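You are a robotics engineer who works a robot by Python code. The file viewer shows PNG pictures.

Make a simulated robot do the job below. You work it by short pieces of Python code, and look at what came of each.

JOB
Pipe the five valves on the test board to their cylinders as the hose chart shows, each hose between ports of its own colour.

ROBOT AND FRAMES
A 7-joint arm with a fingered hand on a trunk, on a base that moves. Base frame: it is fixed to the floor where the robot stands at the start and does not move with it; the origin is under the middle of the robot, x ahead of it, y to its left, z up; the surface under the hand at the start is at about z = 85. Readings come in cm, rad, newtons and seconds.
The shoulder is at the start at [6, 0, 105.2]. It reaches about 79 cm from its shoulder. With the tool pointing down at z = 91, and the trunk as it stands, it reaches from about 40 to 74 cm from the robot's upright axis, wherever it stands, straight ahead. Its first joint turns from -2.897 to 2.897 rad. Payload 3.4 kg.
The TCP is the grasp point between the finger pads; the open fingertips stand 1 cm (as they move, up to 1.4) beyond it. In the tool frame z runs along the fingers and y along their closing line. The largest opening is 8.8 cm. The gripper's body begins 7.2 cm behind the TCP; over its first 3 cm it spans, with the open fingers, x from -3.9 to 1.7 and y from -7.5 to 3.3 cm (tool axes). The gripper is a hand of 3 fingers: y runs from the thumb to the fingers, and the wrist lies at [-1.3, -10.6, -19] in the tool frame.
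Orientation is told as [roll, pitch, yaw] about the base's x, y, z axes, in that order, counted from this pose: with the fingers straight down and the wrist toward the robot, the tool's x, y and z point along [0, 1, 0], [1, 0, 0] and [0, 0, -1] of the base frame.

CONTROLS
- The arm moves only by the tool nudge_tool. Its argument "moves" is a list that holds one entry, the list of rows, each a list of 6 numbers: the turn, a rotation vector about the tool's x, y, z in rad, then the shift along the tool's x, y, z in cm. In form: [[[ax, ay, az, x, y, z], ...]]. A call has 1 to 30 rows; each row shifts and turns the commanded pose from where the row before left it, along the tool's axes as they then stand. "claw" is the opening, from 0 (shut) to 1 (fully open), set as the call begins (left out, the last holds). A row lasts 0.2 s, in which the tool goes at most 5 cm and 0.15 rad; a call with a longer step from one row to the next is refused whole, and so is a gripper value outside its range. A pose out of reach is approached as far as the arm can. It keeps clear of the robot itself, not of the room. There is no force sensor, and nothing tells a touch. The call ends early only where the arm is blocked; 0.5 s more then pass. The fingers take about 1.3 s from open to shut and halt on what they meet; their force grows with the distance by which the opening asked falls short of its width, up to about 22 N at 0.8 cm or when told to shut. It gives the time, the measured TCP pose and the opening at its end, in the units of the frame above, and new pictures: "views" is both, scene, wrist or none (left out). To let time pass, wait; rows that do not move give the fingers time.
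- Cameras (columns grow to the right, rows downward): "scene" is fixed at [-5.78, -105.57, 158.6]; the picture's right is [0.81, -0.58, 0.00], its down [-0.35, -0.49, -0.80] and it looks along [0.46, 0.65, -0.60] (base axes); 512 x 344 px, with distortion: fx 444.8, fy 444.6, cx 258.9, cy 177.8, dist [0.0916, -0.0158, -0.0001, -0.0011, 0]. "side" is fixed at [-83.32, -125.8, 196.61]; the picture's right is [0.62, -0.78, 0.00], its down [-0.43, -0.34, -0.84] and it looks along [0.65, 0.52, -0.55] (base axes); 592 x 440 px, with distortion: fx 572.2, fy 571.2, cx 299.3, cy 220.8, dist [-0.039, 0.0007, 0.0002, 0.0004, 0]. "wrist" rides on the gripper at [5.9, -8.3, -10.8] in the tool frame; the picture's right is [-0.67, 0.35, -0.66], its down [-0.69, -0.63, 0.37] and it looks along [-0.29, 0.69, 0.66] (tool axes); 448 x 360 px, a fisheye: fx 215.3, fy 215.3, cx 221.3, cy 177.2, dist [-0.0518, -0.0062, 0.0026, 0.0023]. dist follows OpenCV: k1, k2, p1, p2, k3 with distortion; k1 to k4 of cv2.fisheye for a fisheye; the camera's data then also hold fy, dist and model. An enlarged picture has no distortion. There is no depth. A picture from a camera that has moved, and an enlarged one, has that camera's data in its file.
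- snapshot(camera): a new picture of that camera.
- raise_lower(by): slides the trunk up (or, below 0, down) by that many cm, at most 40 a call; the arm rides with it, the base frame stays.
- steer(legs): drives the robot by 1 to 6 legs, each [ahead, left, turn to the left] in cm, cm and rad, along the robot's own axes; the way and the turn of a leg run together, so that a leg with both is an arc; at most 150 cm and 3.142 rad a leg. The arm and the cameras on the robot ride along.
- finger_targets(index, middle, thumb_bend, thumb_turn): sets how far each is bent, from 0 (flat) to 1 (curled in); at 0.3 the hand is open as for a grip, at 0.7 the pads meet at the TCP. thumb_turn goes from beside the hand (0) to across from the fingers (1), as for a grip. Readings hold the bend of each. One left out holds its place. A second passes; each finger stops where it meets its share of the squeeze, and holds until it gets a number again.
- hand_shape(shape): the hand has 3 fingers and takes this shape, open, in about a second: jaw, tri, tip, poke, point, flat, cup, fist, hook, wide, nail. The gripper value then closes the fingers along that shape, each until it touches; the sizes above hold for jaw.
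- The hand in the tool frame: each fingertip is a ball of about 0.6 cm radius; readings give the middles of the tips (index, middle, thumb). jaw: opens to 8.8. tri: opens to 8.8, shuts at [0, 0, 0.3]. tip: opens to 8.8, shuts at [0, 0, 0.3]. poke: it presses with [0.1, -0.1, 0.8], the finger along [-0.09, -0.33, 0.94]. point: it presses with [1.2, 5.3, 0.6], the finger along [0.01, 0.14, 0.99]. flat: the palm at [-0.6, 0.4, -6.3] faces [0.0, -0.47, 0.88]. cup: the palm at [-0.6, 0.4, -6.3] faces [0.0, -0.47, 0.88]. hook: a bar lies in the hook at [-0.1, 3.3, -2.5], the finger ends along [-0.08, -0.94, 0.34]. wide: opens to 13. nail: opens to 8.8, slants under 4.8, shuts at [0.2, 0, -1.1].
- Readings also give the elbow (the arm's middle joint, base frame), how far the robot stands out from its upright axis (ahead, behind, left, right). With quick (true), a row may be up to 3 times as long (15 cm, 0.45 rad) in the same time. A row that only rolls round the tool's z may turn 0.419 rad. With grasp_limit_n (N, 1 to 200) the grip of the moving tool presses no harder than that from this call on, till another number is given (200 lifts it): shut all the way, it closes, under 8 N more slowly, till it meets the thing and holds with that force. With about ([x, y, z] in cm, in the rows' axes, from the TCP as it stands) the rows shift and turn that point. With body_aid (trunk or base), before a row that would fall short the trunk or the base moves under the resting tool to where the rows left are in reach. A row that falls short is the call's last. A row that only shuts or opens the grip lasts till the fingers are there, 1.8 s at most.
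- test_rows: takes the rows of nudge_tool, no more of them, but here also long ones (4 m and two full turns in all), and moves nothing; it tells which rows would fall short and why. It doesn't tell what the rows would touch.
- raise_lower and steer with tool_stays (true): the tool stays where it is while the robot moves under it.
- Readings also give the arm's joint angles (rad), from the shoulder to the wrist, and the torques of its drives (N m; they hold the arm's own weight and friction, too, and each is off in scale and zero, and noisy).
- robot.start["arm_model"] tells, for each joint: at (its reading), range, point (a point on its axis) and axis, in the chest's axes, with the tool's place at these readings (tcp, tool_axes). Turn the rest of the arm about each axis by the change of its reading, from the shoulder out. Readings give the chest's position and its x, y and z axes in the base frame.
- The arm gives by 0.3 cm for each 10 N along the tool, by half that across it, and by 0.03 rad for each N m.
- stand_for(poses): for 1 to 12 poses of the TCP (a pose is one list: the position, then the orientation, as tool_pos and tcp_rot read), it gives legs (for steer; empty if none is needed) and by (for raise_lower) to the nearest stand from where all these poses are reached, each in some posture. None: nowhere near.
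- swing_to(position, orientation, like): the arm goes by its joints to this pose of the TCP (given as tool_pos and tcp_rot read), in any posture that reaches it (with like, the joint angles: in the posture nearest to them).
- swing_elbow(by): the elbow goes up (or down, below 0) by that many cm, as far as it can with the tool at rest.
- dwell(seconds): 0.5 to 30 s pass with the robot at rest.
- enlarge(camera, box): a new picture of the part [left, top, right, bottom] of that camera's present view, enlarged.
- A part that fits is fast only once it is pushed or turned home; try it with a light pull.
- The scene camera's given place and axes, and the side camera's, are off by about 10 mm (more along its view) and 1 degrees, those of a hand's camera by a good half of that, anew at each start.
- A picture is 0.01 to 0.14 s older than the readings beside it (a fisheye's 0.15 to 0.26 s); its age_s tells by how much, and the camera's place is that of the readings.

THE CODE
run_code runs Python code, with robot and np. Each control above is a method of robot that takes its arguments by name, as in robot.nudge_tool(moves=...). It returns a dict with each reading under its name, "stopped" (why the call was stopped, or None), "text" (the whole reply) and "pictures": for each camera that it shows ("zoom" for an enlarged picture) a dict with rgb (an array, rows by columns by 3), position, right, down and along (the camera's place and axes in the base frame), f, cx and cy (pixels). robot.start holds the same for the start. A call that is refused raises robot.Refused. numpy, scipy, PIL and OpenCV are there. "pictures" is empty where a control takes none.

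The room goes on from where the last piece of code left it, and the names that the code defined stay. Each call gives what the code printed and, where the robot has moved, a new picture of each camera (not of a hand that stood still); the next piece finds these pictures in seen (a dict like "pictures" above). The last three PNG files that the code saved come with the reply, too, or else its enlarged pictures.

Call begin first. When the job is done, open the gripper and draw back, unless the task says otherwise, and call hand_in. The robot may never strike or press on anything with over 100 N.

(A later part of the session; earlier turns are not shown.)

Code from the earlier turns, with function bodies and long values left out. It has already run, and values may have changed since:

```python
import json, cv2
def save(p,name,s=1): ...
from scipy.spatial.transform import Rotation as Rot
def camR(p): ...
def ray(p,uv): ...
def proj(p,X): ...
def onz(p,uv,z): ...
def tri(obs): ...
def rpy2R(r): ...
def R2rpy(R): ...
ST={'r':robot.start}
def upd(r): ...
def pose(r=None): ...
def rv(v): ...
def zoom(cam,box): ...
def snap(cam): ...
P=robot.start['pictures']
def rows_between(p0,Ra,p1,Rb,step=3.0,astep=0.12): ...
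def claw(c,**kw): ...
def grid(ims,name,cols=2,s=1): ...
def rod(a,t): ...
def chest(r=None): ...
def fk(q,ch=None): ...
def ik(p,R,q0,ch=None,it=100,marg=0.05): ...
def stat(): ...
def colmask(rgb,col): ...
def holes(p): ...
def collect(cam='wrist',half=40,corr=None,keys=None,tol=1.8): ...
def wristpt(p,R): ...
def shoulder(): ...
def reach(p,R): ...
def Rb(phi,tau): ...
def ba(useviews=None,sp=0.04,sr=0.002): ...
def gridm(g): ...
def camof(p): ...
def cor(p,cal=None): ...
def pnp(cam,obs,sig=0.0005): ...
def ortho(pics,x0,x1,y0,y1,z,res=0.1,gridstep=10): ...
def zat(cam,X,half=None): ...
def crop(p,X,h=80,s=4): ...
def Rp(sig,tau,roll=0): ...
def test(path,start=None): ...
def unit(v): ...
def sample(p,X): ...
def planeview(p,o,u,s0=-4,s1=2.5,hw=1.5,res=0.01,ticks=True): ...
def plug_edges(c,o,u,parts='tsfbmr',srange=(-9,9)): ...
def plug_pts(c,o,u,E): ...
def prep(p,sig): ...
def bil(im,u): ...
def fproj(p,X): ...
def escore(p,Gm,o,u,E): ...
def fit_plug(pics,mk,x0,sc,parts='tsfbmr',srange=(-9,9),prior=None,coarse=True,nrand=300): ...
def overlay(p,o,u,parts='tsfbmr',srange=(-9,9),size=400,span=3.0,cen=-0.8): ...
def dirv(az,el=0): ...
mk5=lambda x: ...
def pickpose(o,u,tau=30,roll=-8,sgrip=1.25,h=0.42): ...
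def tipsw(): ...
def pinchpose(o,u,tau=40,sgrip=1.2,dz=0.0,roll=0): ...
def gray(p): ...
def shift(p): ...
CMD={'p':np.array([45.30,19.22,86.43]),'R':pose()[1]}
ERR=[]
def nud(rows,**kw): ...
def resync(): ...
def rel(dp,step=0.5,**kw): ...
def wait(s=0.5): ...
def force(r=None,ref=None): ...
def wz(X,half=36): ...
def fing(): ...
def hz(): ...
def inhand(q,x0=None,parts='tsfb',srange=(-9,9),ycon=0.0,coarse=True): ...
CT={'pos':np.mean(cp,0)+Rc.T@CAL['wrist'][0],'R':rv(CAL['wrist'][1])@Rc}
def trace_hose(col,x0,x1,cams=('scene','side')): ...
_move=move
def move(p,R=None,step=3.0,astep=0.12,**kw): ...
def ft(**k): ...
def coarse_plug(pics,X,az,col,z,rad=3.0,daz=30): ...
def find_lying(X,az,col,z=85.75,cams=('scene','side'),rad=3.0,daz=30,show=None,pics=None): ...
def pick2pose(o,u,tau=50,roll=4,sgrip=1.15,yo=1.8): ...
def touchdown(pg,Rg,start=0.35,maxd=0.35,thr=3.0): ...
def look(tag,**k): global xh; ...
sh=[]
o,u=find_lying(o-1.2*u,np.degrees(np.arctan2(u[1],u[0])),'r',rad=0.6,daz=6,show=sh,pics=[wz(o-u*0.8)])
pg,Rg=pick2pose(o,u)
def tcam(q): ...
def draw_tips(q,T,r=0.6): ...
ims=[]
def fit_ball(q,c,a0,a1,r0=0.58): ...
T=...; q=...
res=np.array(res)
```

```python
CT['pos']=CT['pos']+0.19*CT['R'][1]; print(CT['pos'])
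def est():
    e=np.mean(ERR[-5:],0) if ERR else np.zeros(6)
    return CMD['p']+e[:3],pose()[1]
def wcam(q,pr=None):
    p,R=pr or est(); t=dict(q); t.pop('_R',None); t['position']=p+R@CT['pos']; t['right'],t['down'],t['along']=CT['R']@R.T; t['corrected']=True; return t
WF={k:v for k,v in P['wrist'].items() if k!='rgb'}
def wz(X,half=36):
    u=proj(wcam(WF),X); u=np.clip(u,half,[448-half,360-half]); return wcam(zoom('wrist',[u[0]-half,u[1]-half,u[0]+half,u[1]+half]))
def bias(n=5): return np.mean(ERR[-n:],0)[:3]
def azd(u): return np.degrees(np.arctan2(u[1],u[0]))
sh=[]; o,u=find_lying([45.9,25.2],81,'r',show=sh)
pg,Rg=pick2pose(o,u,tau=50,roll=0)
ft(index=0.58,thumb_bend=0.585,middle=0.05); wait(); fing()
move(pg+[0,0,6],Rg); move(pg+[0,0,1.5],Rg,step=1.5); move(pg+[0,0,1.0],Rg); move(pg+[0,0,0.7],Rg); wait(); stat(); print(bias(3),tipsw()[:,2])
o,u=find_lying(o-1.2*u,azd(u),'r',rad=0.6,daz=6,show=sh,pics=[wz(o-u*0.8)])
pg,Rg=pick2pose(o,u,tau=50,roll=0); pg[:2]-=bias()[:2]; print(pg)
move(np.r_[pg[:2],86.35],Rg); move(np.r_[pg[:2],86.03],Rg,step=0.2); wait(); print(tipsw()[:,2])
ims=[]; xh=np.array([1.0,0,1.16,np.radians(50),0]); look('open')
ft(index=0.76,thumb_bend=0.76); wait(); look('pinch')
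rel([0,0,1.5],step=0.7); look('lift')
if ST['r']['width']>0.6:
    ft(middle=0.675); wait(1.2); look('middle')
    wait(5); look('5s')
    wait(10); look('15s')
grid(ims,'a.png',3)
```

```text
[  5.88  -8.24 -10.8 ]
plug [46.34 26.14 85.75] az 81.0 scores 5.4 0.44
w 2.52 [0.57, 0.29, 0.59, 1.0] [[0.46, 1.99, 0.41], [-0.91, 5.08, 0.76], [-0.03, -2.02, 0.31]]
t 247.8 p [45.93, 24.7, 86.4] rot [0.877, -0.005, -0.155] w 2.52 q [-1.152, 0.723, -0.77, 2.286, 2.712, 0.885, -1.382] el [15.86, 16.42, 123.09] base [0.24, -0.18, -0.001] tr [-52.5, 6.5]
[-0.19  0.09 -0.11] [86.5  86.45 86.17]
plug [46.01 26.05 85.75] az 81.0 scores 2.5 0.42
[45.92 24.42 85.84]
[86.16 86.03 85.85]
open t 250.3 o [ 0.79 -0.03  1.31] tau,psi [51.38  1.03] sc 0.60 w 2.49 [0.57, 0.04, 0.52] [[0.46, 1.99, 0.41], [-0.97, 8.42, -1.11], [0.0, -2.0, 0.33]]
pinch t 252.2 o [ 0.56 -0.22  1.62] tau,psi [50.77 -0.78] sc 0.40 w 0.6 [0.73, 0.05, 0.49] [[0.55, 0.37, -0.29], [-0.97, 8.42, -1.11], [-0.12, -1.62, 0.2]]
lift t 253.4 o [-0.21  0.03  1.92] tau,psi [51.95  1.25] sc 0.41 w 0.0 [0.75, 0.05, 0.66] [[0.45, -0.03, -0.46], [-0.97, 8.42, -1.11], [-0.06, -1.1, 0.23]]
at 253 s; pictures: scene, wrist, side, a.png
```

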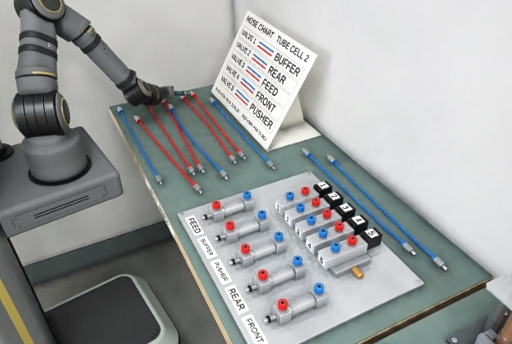

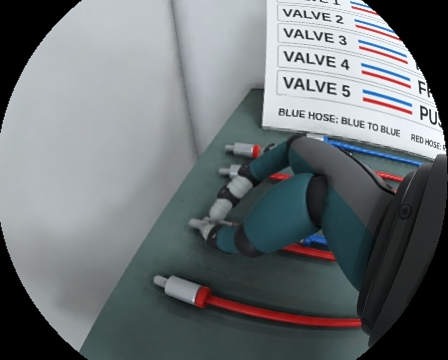

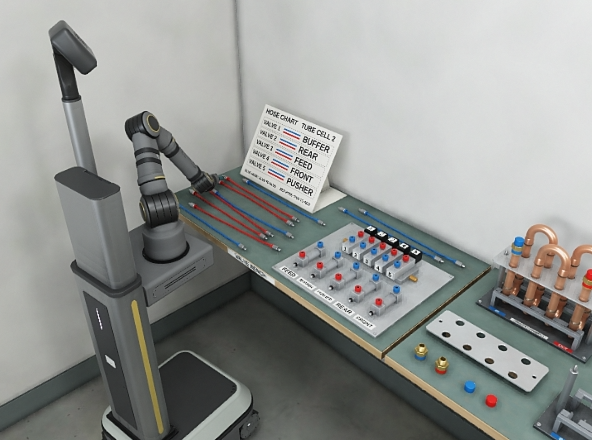

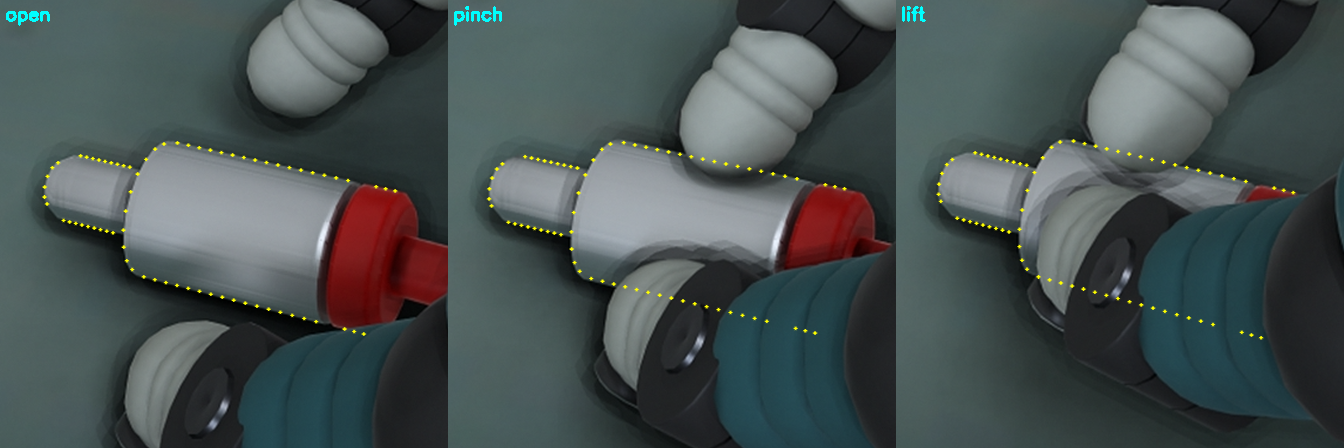

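```python
TI=np.array([0.5,1.25,0.33]); TM=np.array([-0.9,1.25,0.32]); TT=np.array([0.0,-1.35,0.32])
def jawpose(o,u,tau,roll=None,sgrip=1.3,zt=85.79,zm=85.69):
    "thumb and middle fingertip both just over the surface"
    sig=azd(u)
    if roll is None:
        rs=np.arange(0,25,0.5); roll=rs[np.argmin([abs((Rp(sig,tau,-r)@(TT-TM))[2]-(zt-zm)) for r in rs])]
    R=Rp(sig,tau,-roll); mid=R@((TT+TM)/2); p=o-sgrip*u-mid; p=p+u*(-sgrip-((p+R@((TI+TM)/2))-o)@u)
    p[2]=(o[2]-85.75)+max(zt-(R@TT)[2],zm-(R@TM)[2]); return p,R,roll
def hs(o,u):
    t=np.arctan2(u[2],u[0]); return o[0]*np.sin(t)-o[2]*np.cos(t), o[0]*np.cos(t)+o[2]*np.sin(t)
def look(tag,**k):
    global xh
    q=hz(); xh,oo,uu,s,im=inhand(q,xh,**k); r=ST['r']
    cv2.putText(im,tag,(5,20),0,0.6,(0,255,255),2); ims.append(im)
    print(tag,'t',r['time_s'],'o',oo,'h,s',np.array(hs(oo,uu)),'tau,psi',np.degrees(xh[3:]),'sc %.2f'%s,'w',r['width'],np.array(r['fingertips']).round(2).tolist()); return oo,uu
def xinit(tau,s=1.3,h=-0.3):
    t=np.radians(tau); return np.array([s*np.cos(t)+h*np.sin(t),0,s*np.sin(t)-h*np.cos(t),t,0])
def approach(o,u,col,posefn,hover=5):
    pg,Rg=posefn(o,u)[:2]
    move(pg+[0,0,hover],Rg); move(pg+[0,0,1.6],Rg,step=1.5); move(pg+[0,0,1.1],Rg); move(pg+[0,0,0.7],Rg); wait()
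    o,u=find_lying(o-1.2*u,azd(u),col,z=o[2],rad=0.6,daz=6,pics=[wz(o-u*0.8)])
    pg,Rg=posefn(o,u)[:2]; pg=pg-bias()
    move(pg+[0,0,0.3],Rg); move(pg,Rg,step=0.2); wait(); print('down',CMD['p'],bias(),tipsw()[:,2]); return o,u
upd(robot.hand_shape(shape='jaw')); claw(0.27); rel([0,0,4],step=2)
o,u=find_lying([45.9,25.0],81,'r')
print(jawpose(o,u,20))
o,u=approach(o,u,'r',lambda o,u:jawpose(o,u,20))
ims=[]; xh=xinit(20); look('open')
claw(0.0,grasp_limit_n=8); look('shut')
rel([0,0,1.5],step=0.7); look('lift')
for t in (5,10,20):
    if ST['r']['width']>0.6: wait(t); look('+%d'%t)
grid(ims,'a.png',3)
```

```text
plug [46.51 26.03 85.75] az 81.1 scores 5.5 0.48
(array([46.33, 24.82, 86.2 ]), array([[ 0.12,  0.99,  0.13],
       [ 0.93, -0.15,  0.33],
       [ 0.34,  0.08, -0.94]]), np.float64(4.5))
plug [46.11 25.87 85.75] az 81.1 scores 1.2 0.43
down [46.04 24.6  86.35] [-0.11  0.1  -0.11] [86.44 86.01 85.94]
open t 266.3 o [0.97 0.02 0.93] h,s [-0.54  1.23] tau,psi [20.54  0.42] sc 0.60 w 2.36 [[0.49, 1.65, 0.29], [-0.85, 1.82, 0.28], [0.08, -1.8, 0.35]]
shut t 267.7 o [ 0.98 -0.07  0.92] h,s [-0.52  1.24] tau,psi [20.3  -1.04] sc 0.50 w 0.94 [[0.51, 0.87, 0.27], [-0.96, 1.2, 0.28], [0.0, -1.15, 0.15]]
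lift t 268.9 o [0.98 0.04 1.1 ] h,s [-0.82  1.23] tau,psi [14.56  3.3 ] sc 0.26 w 0.74 [[0.54, 0.49, 0.19], [-0.87, 0.79, 0.22], [0.02, -0.48, -0.05]]
+5 t 273.9 o [0.87 0.03 1.13] h,s [-0.9  1.1] tau,psi [12.99 -0.  ] sc 0.25 w 0.01 [[0.46, 0.23, 0.31], [-0.87, 0.16, 0.23], [-0.16, -0.2, 0.13]]
at 274 s; pictures: scene, wrist, side, a.png
```

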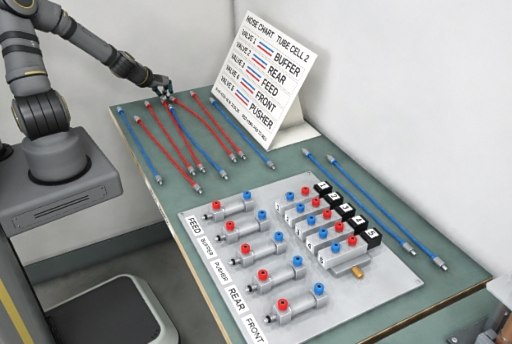

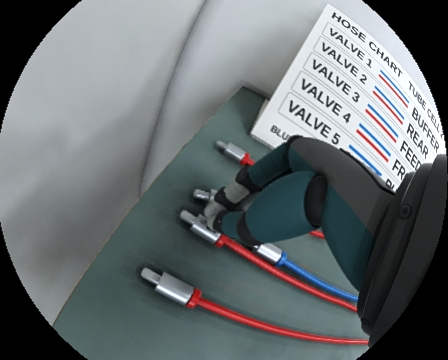

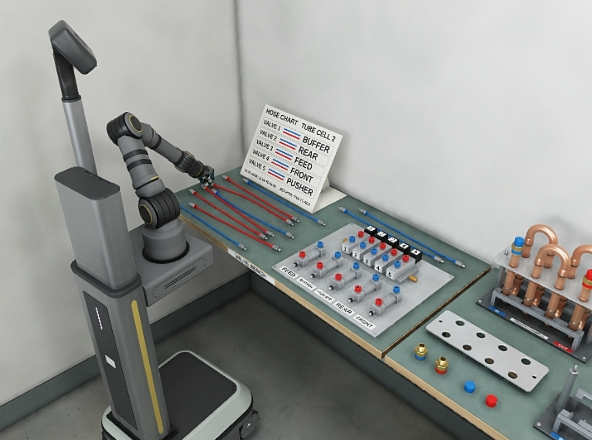

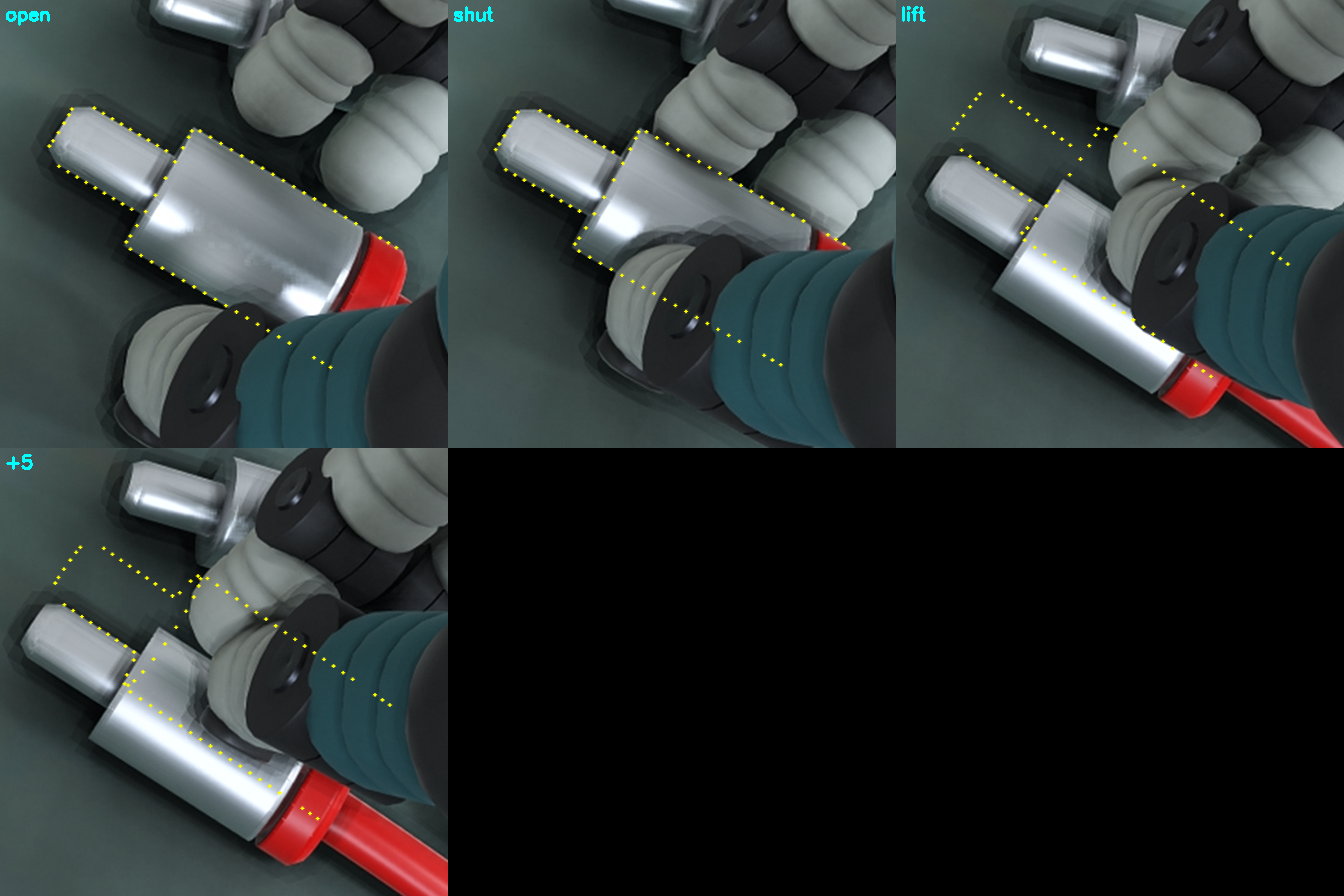

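```python
rel([0,0,5],step=2); claw(0.27); move([42,12,104],Rp(82,0)); stat()
def overview(x0=22,x1=68,y0=-35,y1=36,z=85.5,res=0.06,name='a.png'):
    pics=[snap('scene')]; sc=cor(P['scene'])
    C=np.array([[x,y,z] for x in (x0,x1) for y in (y0,y1)]); U=proj(sc,C); l,t=np.maximum(U.min(0),0); r,b=np.minimum(U.max(0),[512,344])
    for xx in np.arange(l,r,150):
        for yy in np.arange(t,b,100): pics.append(zoom('scene',[min(xx,352),min(yy,236),min(xx,352)+160,min(yy,236)+108]))
    im=ortho(pics,x0,x1,y0,y1,z,res,5); save(im,name)
overview()
```

```text
t 277.9 p [41.79, 11.99, 103.84] rot [0.001, -0.002, -0.137] w 2.32 q [-1.407, -0.337, -0.829, 2.168, 2.244, -0.857, -1.967] el [7.49, -6.9, 130.36] base [0.24, -0.18, -0.001] tr [-52.5, 6.5]
at 278 s; pictures: scene, wrist, side, a.png
```

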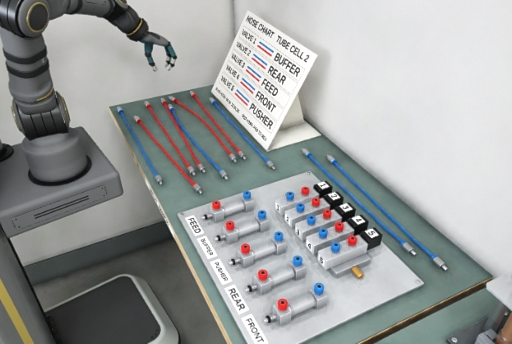

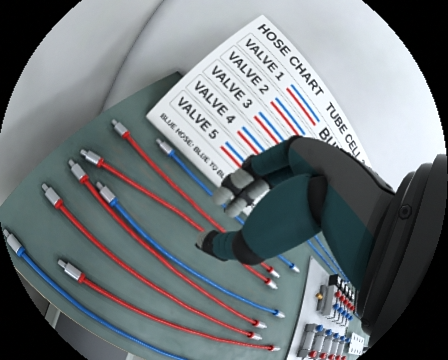

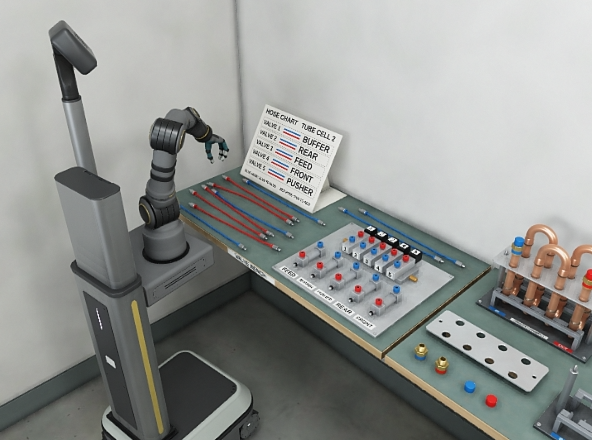

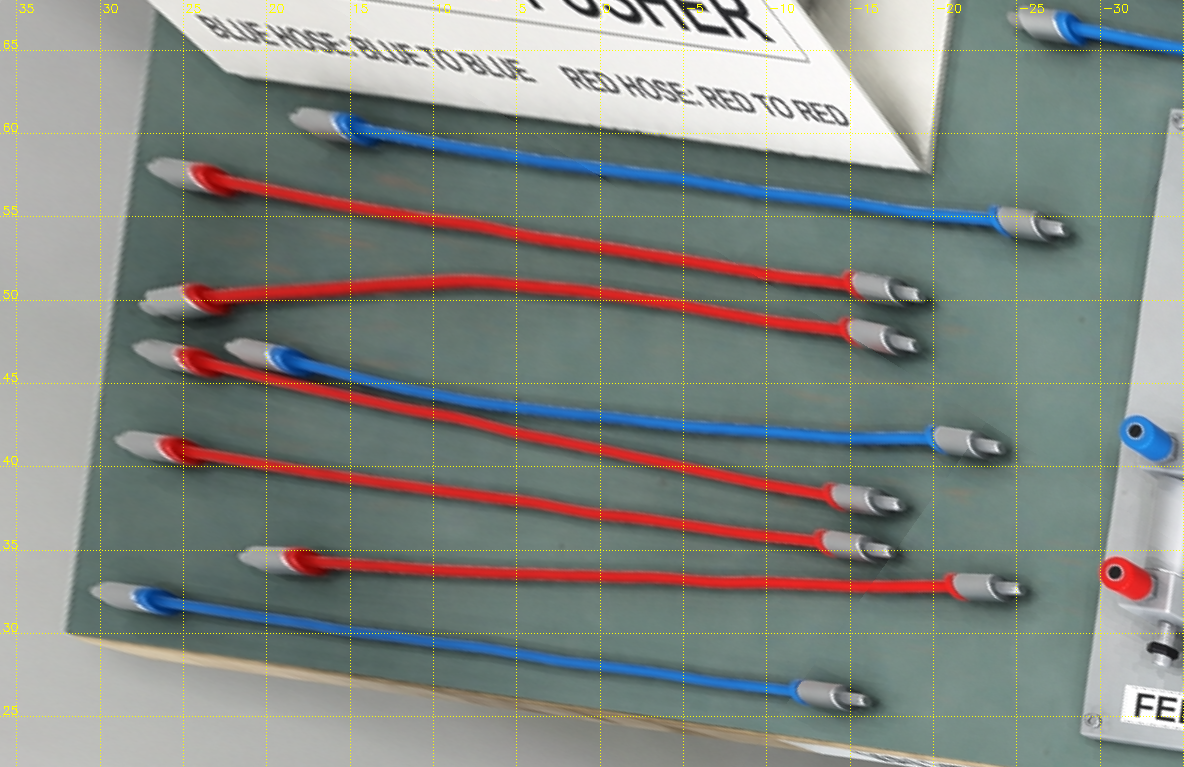

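```python
def steer(legs,**k):
    r=upd(robot.steer(legs=legs,**k)); resync(); print('base',r['robot x, y, heading'],r['stopped']); return r
def swing(p,R,like=None):
    k={} if like is None else {'like':[float(v) for v in like]}
    r=upd(robot.swing_to(position=[float(v) for v in p],orientation=[float(v) for v in R2rpy(R)],**k)); CMD['p'],CMD['R']=np.array(p,float),R; ERR.clear()
    pm,Rm=pose(); ERR.append(np.r_[pm-p,Rot.from_matrix(Rm@R.T).as_rotvec()]); 
    if r['stopped'] or np.linalg.norm(pm-p)>0.6: print('swing off',r['text']); resync()
    return r
steer([[-13,0,0]]); stat()
swing([33,14,106],Rp(85,10),like=[-0.3,0.1,0,1.9,0,0.6,0]); stat()
def pick2pose(o,u,tau=45,sgrip=1.15,zt=85.76):
    R=Rp(azd(u),tau,0); p=o-sgrip*u-R@np.array([0.5,-0.05,0.32]); p[2]=(o[2]-85.75)+zt-(R@np.array([0.5,-1.35,0.32]))[2]; return p,R
ft(index=0.585,thumb_bend=0.59,middle=0.0,thumb_turn=0.95); wait(1); wait(); fing()
o,u=find_lying([34.4,19.2],87,'r'); print(pick2pose(o,u)[0])
save(hz(),'a.png')
```

```text
base [-13.24, -0.02, 0.001] None
t 279.4 p [28.81, 11.98, 103.98] rot [0.001, -0.004, -0.137] w 2.32 q [-1.407, -0.337, -0.826, 2.168, 2.244, -0.859, -1.965] el [-5.32, -6.95, 130.73] base [-13.24, -0.02, 0.001] tr [-52.4, 6.6]
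t 282.3 p [32.95, 14.02, 105.84] rot [0.177, 0.0, -0.083] w 2.33 q [0.236, -0.138, 0.536, 2.023, -0.065, 0.581, 0.503] el [-7.08, 1.59, 131.36] base [-13.23, -0.02, 0.001] tr [-52.4, 6.6]
w 2.31 [0.58, 0.2, 0.53, 0.97] [[0.51, 1.92, 0.29], [-0.89, 6.53, -0.07], [0.56, -1.99, 0.24]]
plug [34.32 19.67 85.75] az 87.4 scores 5.6 0.45
[34.29 17.94 85.63]
at 285 s; pictures: scene, wrist, side, a.png
```

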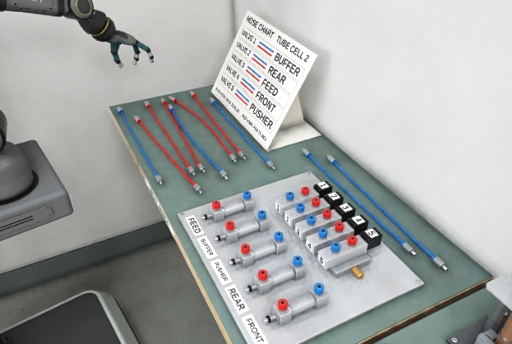

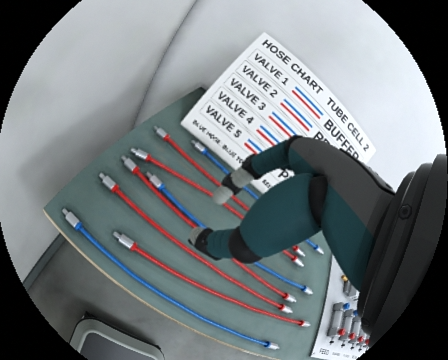

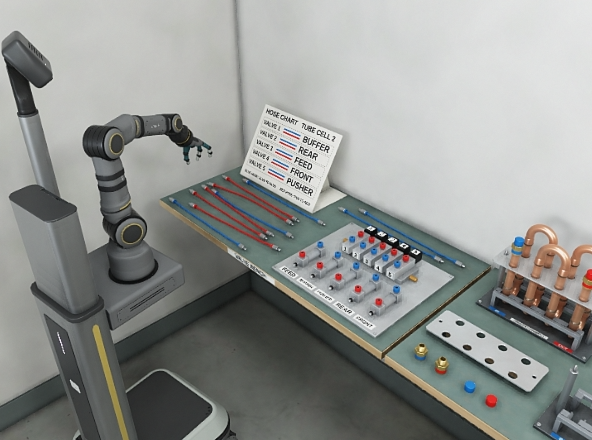

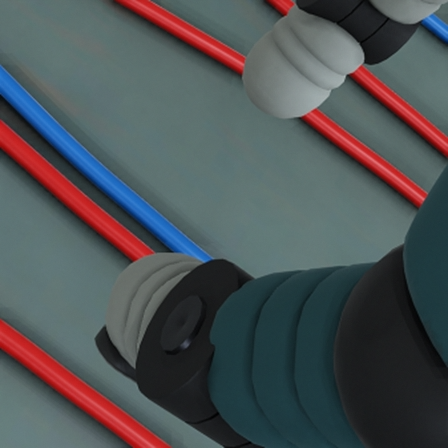

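```python
ft(middle=0.0); fing()
pg,Rg=pick2pose(o,u); move(pg+[0,0,6],Rg); fing(); stat()
move(pg+[0,0,1.6],Rg,step=1.5); move(pg+[0,0,1.1],Rg); move(pg+[0,0,0.7],Rg); wait(); print(bias(3),tipsw()[:,2])
sh=[]; o,u=find_lying(o-1.2*u,azd(u),'r',z=o[2],rad=0.9,daz=6,pics=[wz(o-u*0.8)],show=sh)
pg,Rg=pick2pose(o,u); pg[:2]-=bias(4)[:2]; print(pg)
touchdown(pg,Rg,start=0.45,maxd=0.3,thr=3.5)
ims=[]; xh=xinit(45,1.7,0.1); look('open'); grid(ims+sh,'a.png')
```

```text
w 2.31 [0.58, 0.08, 0.52, 0.97] [[0.51, 1.92, 0.29], [-0.91, 8.0, -0.97], [0.56, -1.99, 0.24]]
w 2.28 [0.58, 0.02, 0.57, 0.97] [[0.51, 1.92, 0.29], [-0.9, 8.73, -1.54], [0.56, -1.99, 0.24]]
t 287.9 p [34.23, 18.03, 91.65] rot [0.785, -0.002, -0.047] w 2.28 q [0.143, 0.323, 0.288, 2.285, 2.183, 0.508, -1.648] el [4.3, -0.74, 128.94] base [-13.23, -0.02, 0.001] tr [-52.4, 6.6]
[ 0.02 -0.06  0.01] [86.52 86.82 86.58]
plug [33.88 19.55 85.75] az 87.9 scores 2.0 0.37
[33.86 17.84 85.63]
  85.98 85.97 [86.13 86.44 86.19] [-1.35 -0.72  1.12]
  85.88 85.93 [86.09 86.4  86.15] [ 0.83  1.05 -1.04]
  85.78 85.83 [85.99 86.3  86.05] [-1.16 -0.76  0.99]
  85.68 85.65 [85.81 86.12 85.87] [-0.76 -0.33  0.58]
  85.58 85.58 [85.74 86.05 85.87] [ 1.8   1.7  -1.43]
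  85.48 85.54 [85.7  86.02 85.83] [-0.91  0.48  3.23]
Traceback (most recent call last):
  File "code39", line 6, in <module>
    touchdown(pg,Rg,start=0.45,maxd=0.3,thr=3.5)
    ~~~~~~~~~^^^^^^^^^^^^^^^^^^^^^^^^^^^^^^^^^^^
  File "code30", line 33, in touchdown
    rel([0,0,-0.1]); z-=0.1; F=force(ST['r'],r0); print('  %.2f'%CMD['p'][2],ST['r']['tool_pos'][2],tipsw()[:,2],F)
    ~~~^^^^^^^^^^^^
  File "code22", line 19, in rel
    def rel(dp,step=0.5,**kw): return move(CMD['p']+np.array(dp,float),None,step,**kw)
                                      ~~~~^^^^^^^^^^^^^^^^^^^^^^^^^^^^^^^^^^^^^^^^^^^^
  File "code27", line 6, in move
    assert wp[2]>94 and cp[2]>88 and pp[2]>85.4, ('too low',t,wp,cp)
           ^^^^^^^^^^^^^^^^^^^^^^^^^^^^^^^^^^^^
AssertionError: ('too low', np.float64(0.9), array([22.74,  3.89, 97.91]), array([25.5 , 14.67, 97.19]))
at 295 s; pictures: scene, wrist, side, 579_zoom.png
```

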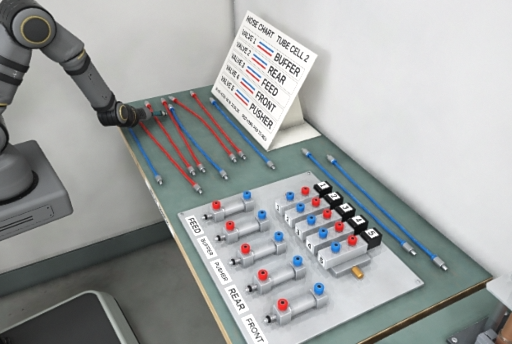

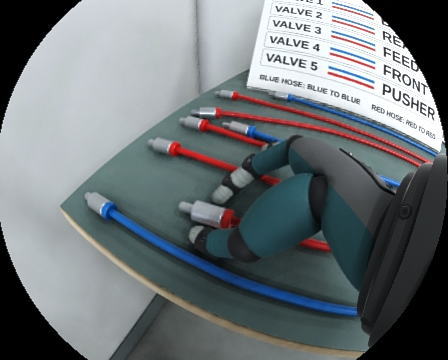

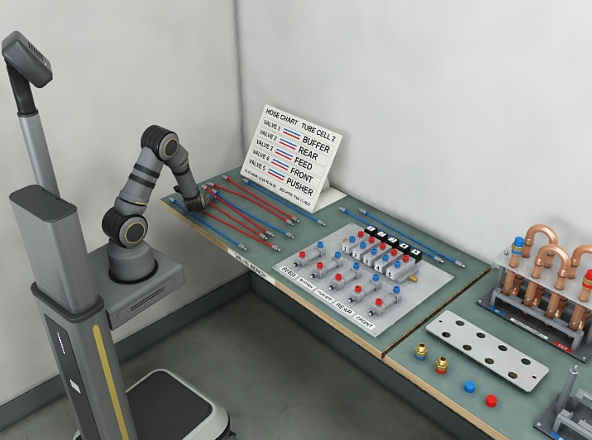

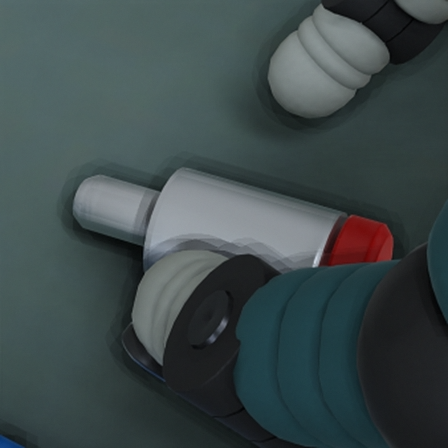

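```python
def move(p,R=None,step=3.0,astep=0.12,**kw):
    R=CMD['R'] if R is None else R; p=np.array(p,float); w=Rot.from_matrix(CMD['R'].T@R).as_rotvec()
    for t in np.linspace(0.1,1,10):
        pp=CMD['p']+(p-CMD['p'])*t; RR=CMD['R']@rv(w*t); wp=wristpt(pp,RR); cp=pp+RR@CT['pos']
        assert wp[2]>94 and cp[2]>88 and pp[2]>85.0, ('too low',t,wp,cp)
    return _move(p,R,step,astep,**kw)
rel([0,0,0.06],grasp_limit_n=12)
ims=[]; xh=xinit(45,1.7,0.1); look('open')
ft(index=0.70,thumb_bend=0.70); nud([[0]*6]); look('pinch')
rel([0,0,1.6],step=0.8); look('lift')
if ST['r']['fingertips'][0][1]-ST['r']['fingertips'][2][1]>1.8:
    ft(middle=0.5); ft(middle=0.68); nud([[0]*6]); look('middle')
    wait(5); look('5s')
    wait(10); look('15s')
grid(ims,'a.png',3)
```

```text
open t 295.8 o [1.3  0.05 1.06] h,s [0.2  1.67] tau,psi [46.13  0.87] sc 0.61 w 2.4 [[0.55, 1.84, 0.36], [-0.94, 8.84, -1.64], [0.68, -2.03, 0.31]]
pinch t 297.9 o [ 1.39 -0.07  1.59] h,s [0.74 1.97] tau,psi [69.36 -1.38] sc 0.29 w 0.86 [[0.51, 0.8, 0.33], [-0.92, 8.96, -1.7], [0.6, -1.71, 0.45]]
lift t 298.9 o [ 1.33 -0.17  1.42] h,s [0.41 1.9 ] tau,psi [58.82 -5.29] sc 0.26 w 0.89 [[0.51, 0.56, 0.32], [-0.92, 8.96, -1.7], [0.59, -1.74, 0.4]]
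middle t 302.1 o [ 1.6  -0.06  1.16] h,s [0.79 1.82] tau,psi [59.59 -3.28] sc 0.22 w 0.9 [[0.51, 0.56, 0.32], [-0.99, 3.93, 0.7], [0.96, -1.83, 0.45]]
5s t 307.3 o [ 1.58 -0.03  1.25] h,s [0.76 1.87] tau,psi [60.48 -2.92] sc 0.22 w 0.9 [[0.51, 0.56, 0.32], [-0.99, 3.93, 0.7], [0.96, -1.83, 0.45]]
15s t 317.3 o [ 1.61 -0.02  1.24] h,s [0.81 1.86] tau,psi [61.25 -0.6 ] sc 0.22 w 0.9 [[0.51, 0.56, 0.32], [-0.99, 3.93, 0.7], [0.96, -1.83, 0.45]]
at 317 s; pictures: scene, wrist, side, a.png
```

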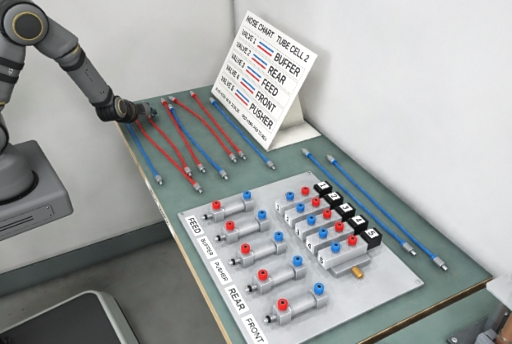

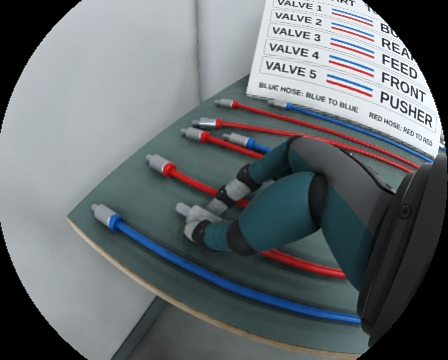

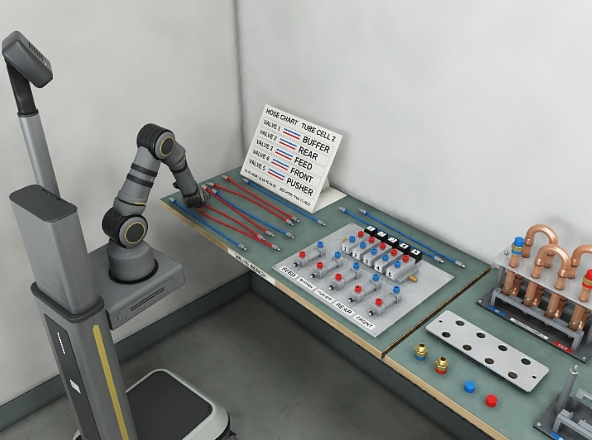

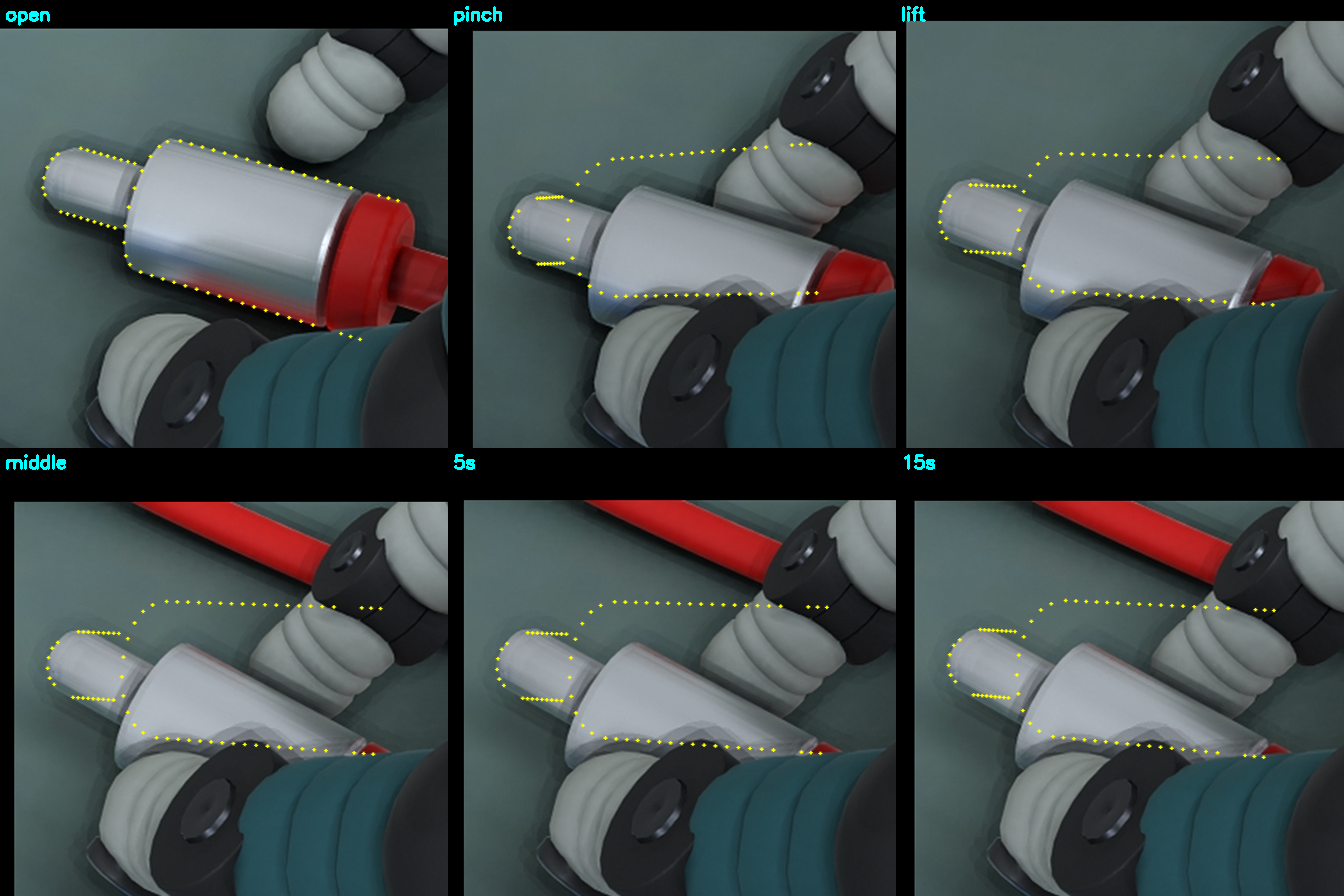

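```python
def inhand(q,x0,parts='tsfb',srange=(-9,9),ycon=None,coarse=True,psis=0.1):
    t=tcam(q); T=np.array(ST['r']['fingertips'])
    if ycon is None: ycon=(T[0,1]+T[2,1])/2+0.07
    def mk(x): return x[:3],np.array([np.cos(x[3])*np.cos(x[4]),np.sin(x[4]),np.sin(x[3])*np.cos(x[4])])
    def prior(x):
        oo,uu=mk(x); c=oo+uu*((T[[0,2]].mean(0)-oo)@uu); return ((c[1]-ycon)/0.15)**2*0.5+(x[4]/psis)**2*0.5
    best=None; c0=T[[0,2]].mean(0); c0[1]=ycon
    starts=[np.array(x0,float)]
    if coarse:
        t0=x0[3]
        for dt in (-0.3,0,0.3):
            uu=np.array([np.cos(t0+dt),0,np.sin(t0+dt)]); starts.append(np.r_[c0+1.15*uu,t0+dt,0])
    for s0 in starts:
        x,s=fit_plug([t],mk,s0,[.2,.05,.2,.15,.02],parts,srange,prior,coarse,nrand=200)
        if best is None or s>best[1]: best=(x,s)
        if s>0.4: break
    x,s=best; oo,uu=mk(x)
    return x,oo,uu,s,overlay(t,oo,uu,parts,srange,size=448,span=2.4)
ims=[]; xh=xinit(35,1.7,0.2)
rel([0,0,2.5],step=1); look('lift')
ft(middle=0.69); nud([[0]*6]); look('middle')
ft(thumb_bend=0.66); nud([[0]*6]); look('thumb')
wait(5); look('5s')
grid(ims,'a.png',4); grid([crop(zat(c,CMD['p']),CMD['p'],112,2) for c in ('scene','side')],'b.png')
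```

```text
lift t 318.3 o [ 1.39 -0.31  1.29] h,s [-0.31  1.87] tau,psi [33.58  7.21] sc 0.30 w 0.9 [[0.51, 0.56, 0.32], [-1.02, 3.67, 0.69], [0.96, -1.83, 0.45]]
middle t 320.3 o [ 0.07 -0.4   0.43] h,s [0.01 0.44] tau,psi [82.69  2.49] sc 0.20 w 0.43 [[0.52, 0.39, 0.29], [-0.88, 0.95, 0.38], [0.8, -1.51, 0.35]]
thumb t 321.5 o [ 0.31 -0.33  0.11] h,s [ 0.33 -0.01] tau,psi [111.54  -2.01] sc 0.26 w 0.03 [[0.52, 0.39, 0.29], [-0.84, 0.67, 0.25], [0.5, -1.26, 0.27]]
5s t 326.5 o [ 0.34 -0.37  0.05] h,s [ 0.34 -0.08] tau,psi [111.53  -1.97] sc 0.26 w 0.03 [[0.52, 0.39, 0.29], [-0.84, 0.67, 0.25], [0.5, -1.26, 0.27]]
at 327 s; pictures: scene, wrist, side, a.png, b.png
```

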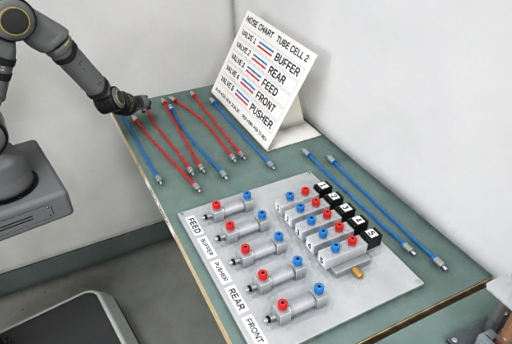

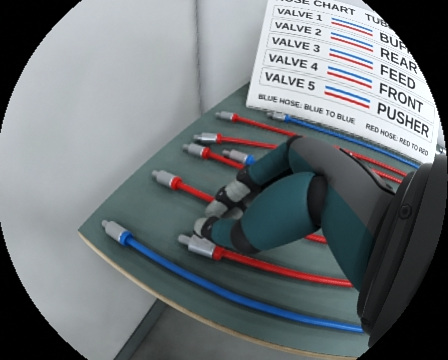

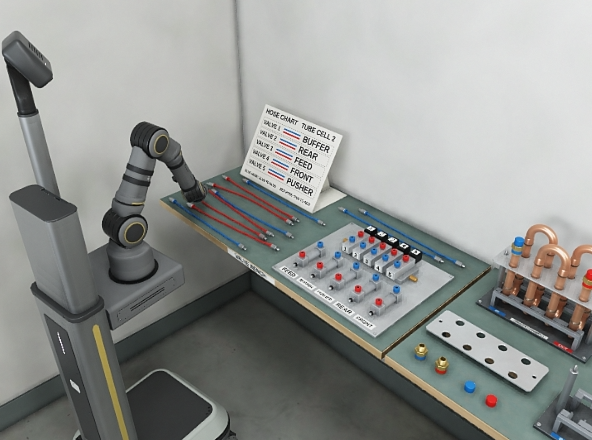

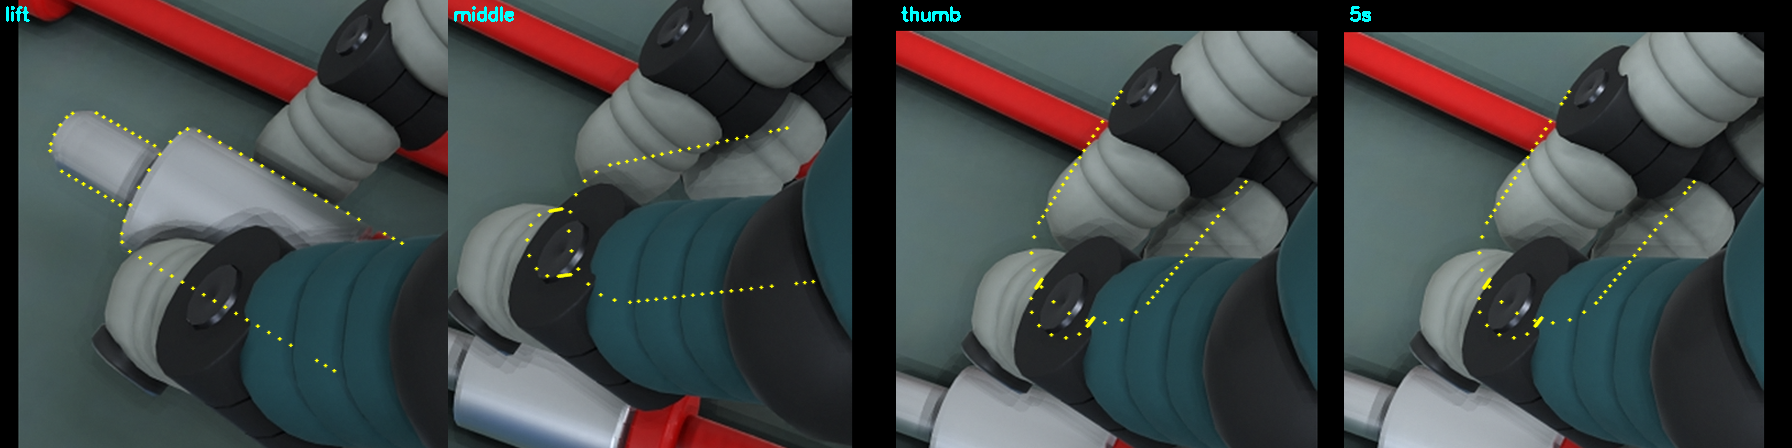

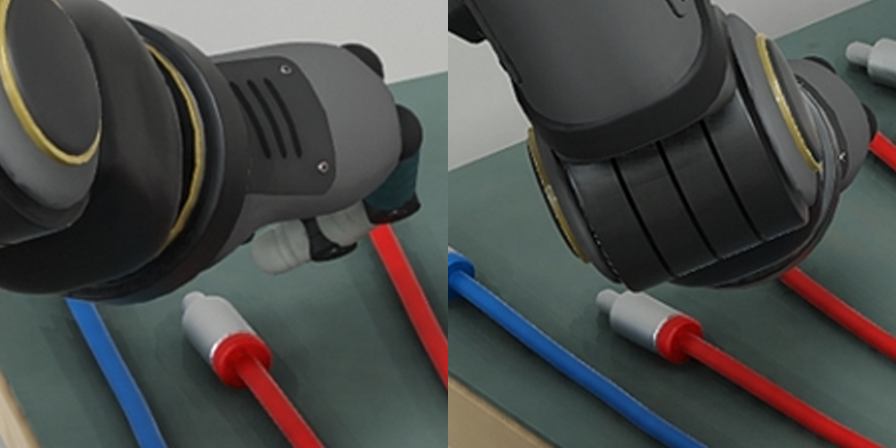

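```python
rel([0,0,5],step=2); upd(robot.hand_shape(shape='tip')); claw(0.28); nud([[0]*6]); fing()
def tippose(o,u,tau=15,sgrip=1.25,zt=85.74):
    R=Rp(azd(u),tau,0); m=R@np.array([0.02,-0.05,0.28]); p=o-sgrip*u-m; p[2]=(o[2]-85.75)+zt-m[2]; return p,R
o,u=find_lying([32.3,28.5],81,'b')
o,u=approach(o,u,'b',tippose); stat()
ims=[]; xh=xinit(15,1.35,-0.27); look('open',ycon=0)
claw(0.0,grasp_limit_n=12); look('shut')
rel([0,0,0.8],step=0.4); look('lift')
if ST['r']['width']>0.8:
    rel(u*6.0,step=1.5); look('moved'); rel([0,0,-1.0],step=0.5); claw(0.35); rel([0,0,5],step=1.5)
grid(ims,'a.png',4); X=o+u*5; grid([crop(zat(c,X),X,112,2) for c in ('scene','side')],'b.png')
```

```text
w 2.65 [0.59, 0.93, 0.58, 1.0] [[0.0, 1.81, 0.33], [-0.63, -0.36, -3.99], [-0.03, -1.89, 0.16]]
plug [32.18 28.54 85.75] az 82.1 scores 5.4 0.45
plug [31.84 28.38 85.75] az 82.3 scores 1.5 0.41
down [31.69 27.03 85.92] [0.01 0.03 0.06] [85.55 89.56 85.71]
t 337.0 p [31.71, 27.12, 85.87] rot [0.264, -0.001, -0.136] w 2.66 q [-1.333, 0.565, -0.721, 2.072, 2.775, -0.031, -1.749] el [-0.93, 15.17, 125.47] base [-13.23, -0.02, 0.001] tr [-52.4, 6.6]
open t 337.0 o [ 1.21 -0.02  0.67] h,s [-0.33  1.34] tau,psi [15.15  0.13] sc 0.58 w 2.66 [[0.0, 1.81, 0.33], [-0.63, -0.36, -3.99], [-0.03, -1.89, 0.16]]
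shut t 338.8 o [1.19 0.05 0.65] h,s [-0.3   1.32] tau,psi [15.95 -0.52] sc 0.49 w 1.07 [[0.13, 1.15, 0.31], [-0.63, -0.29, -4.48], [0.11, -1.01, 0.22]]
lift t 339.8 o [1.17 0.1  0.67] h,s [-0.35  1.3 ] tau,psi [14.88  0.33] sc 0.48 w 0.9 [[-0.05, 1.12, 0.31], [-0.73, -0.16, -4.86], [0.02, -1.1, 0.27]]
moved t 341.1 o [1.14 0.2  0.83] h,s [-0.54  1.3 ] tau,psi [13.61 -0.3 ] sc 0.32 w 0.9 [[-0.05, 1.12, 0.31], [-0.73, -0.16, -4.86], [0.02, -1.1, 0.27]]
at 345 s; pictures: scene, wrist, side, a.png, b.png
```

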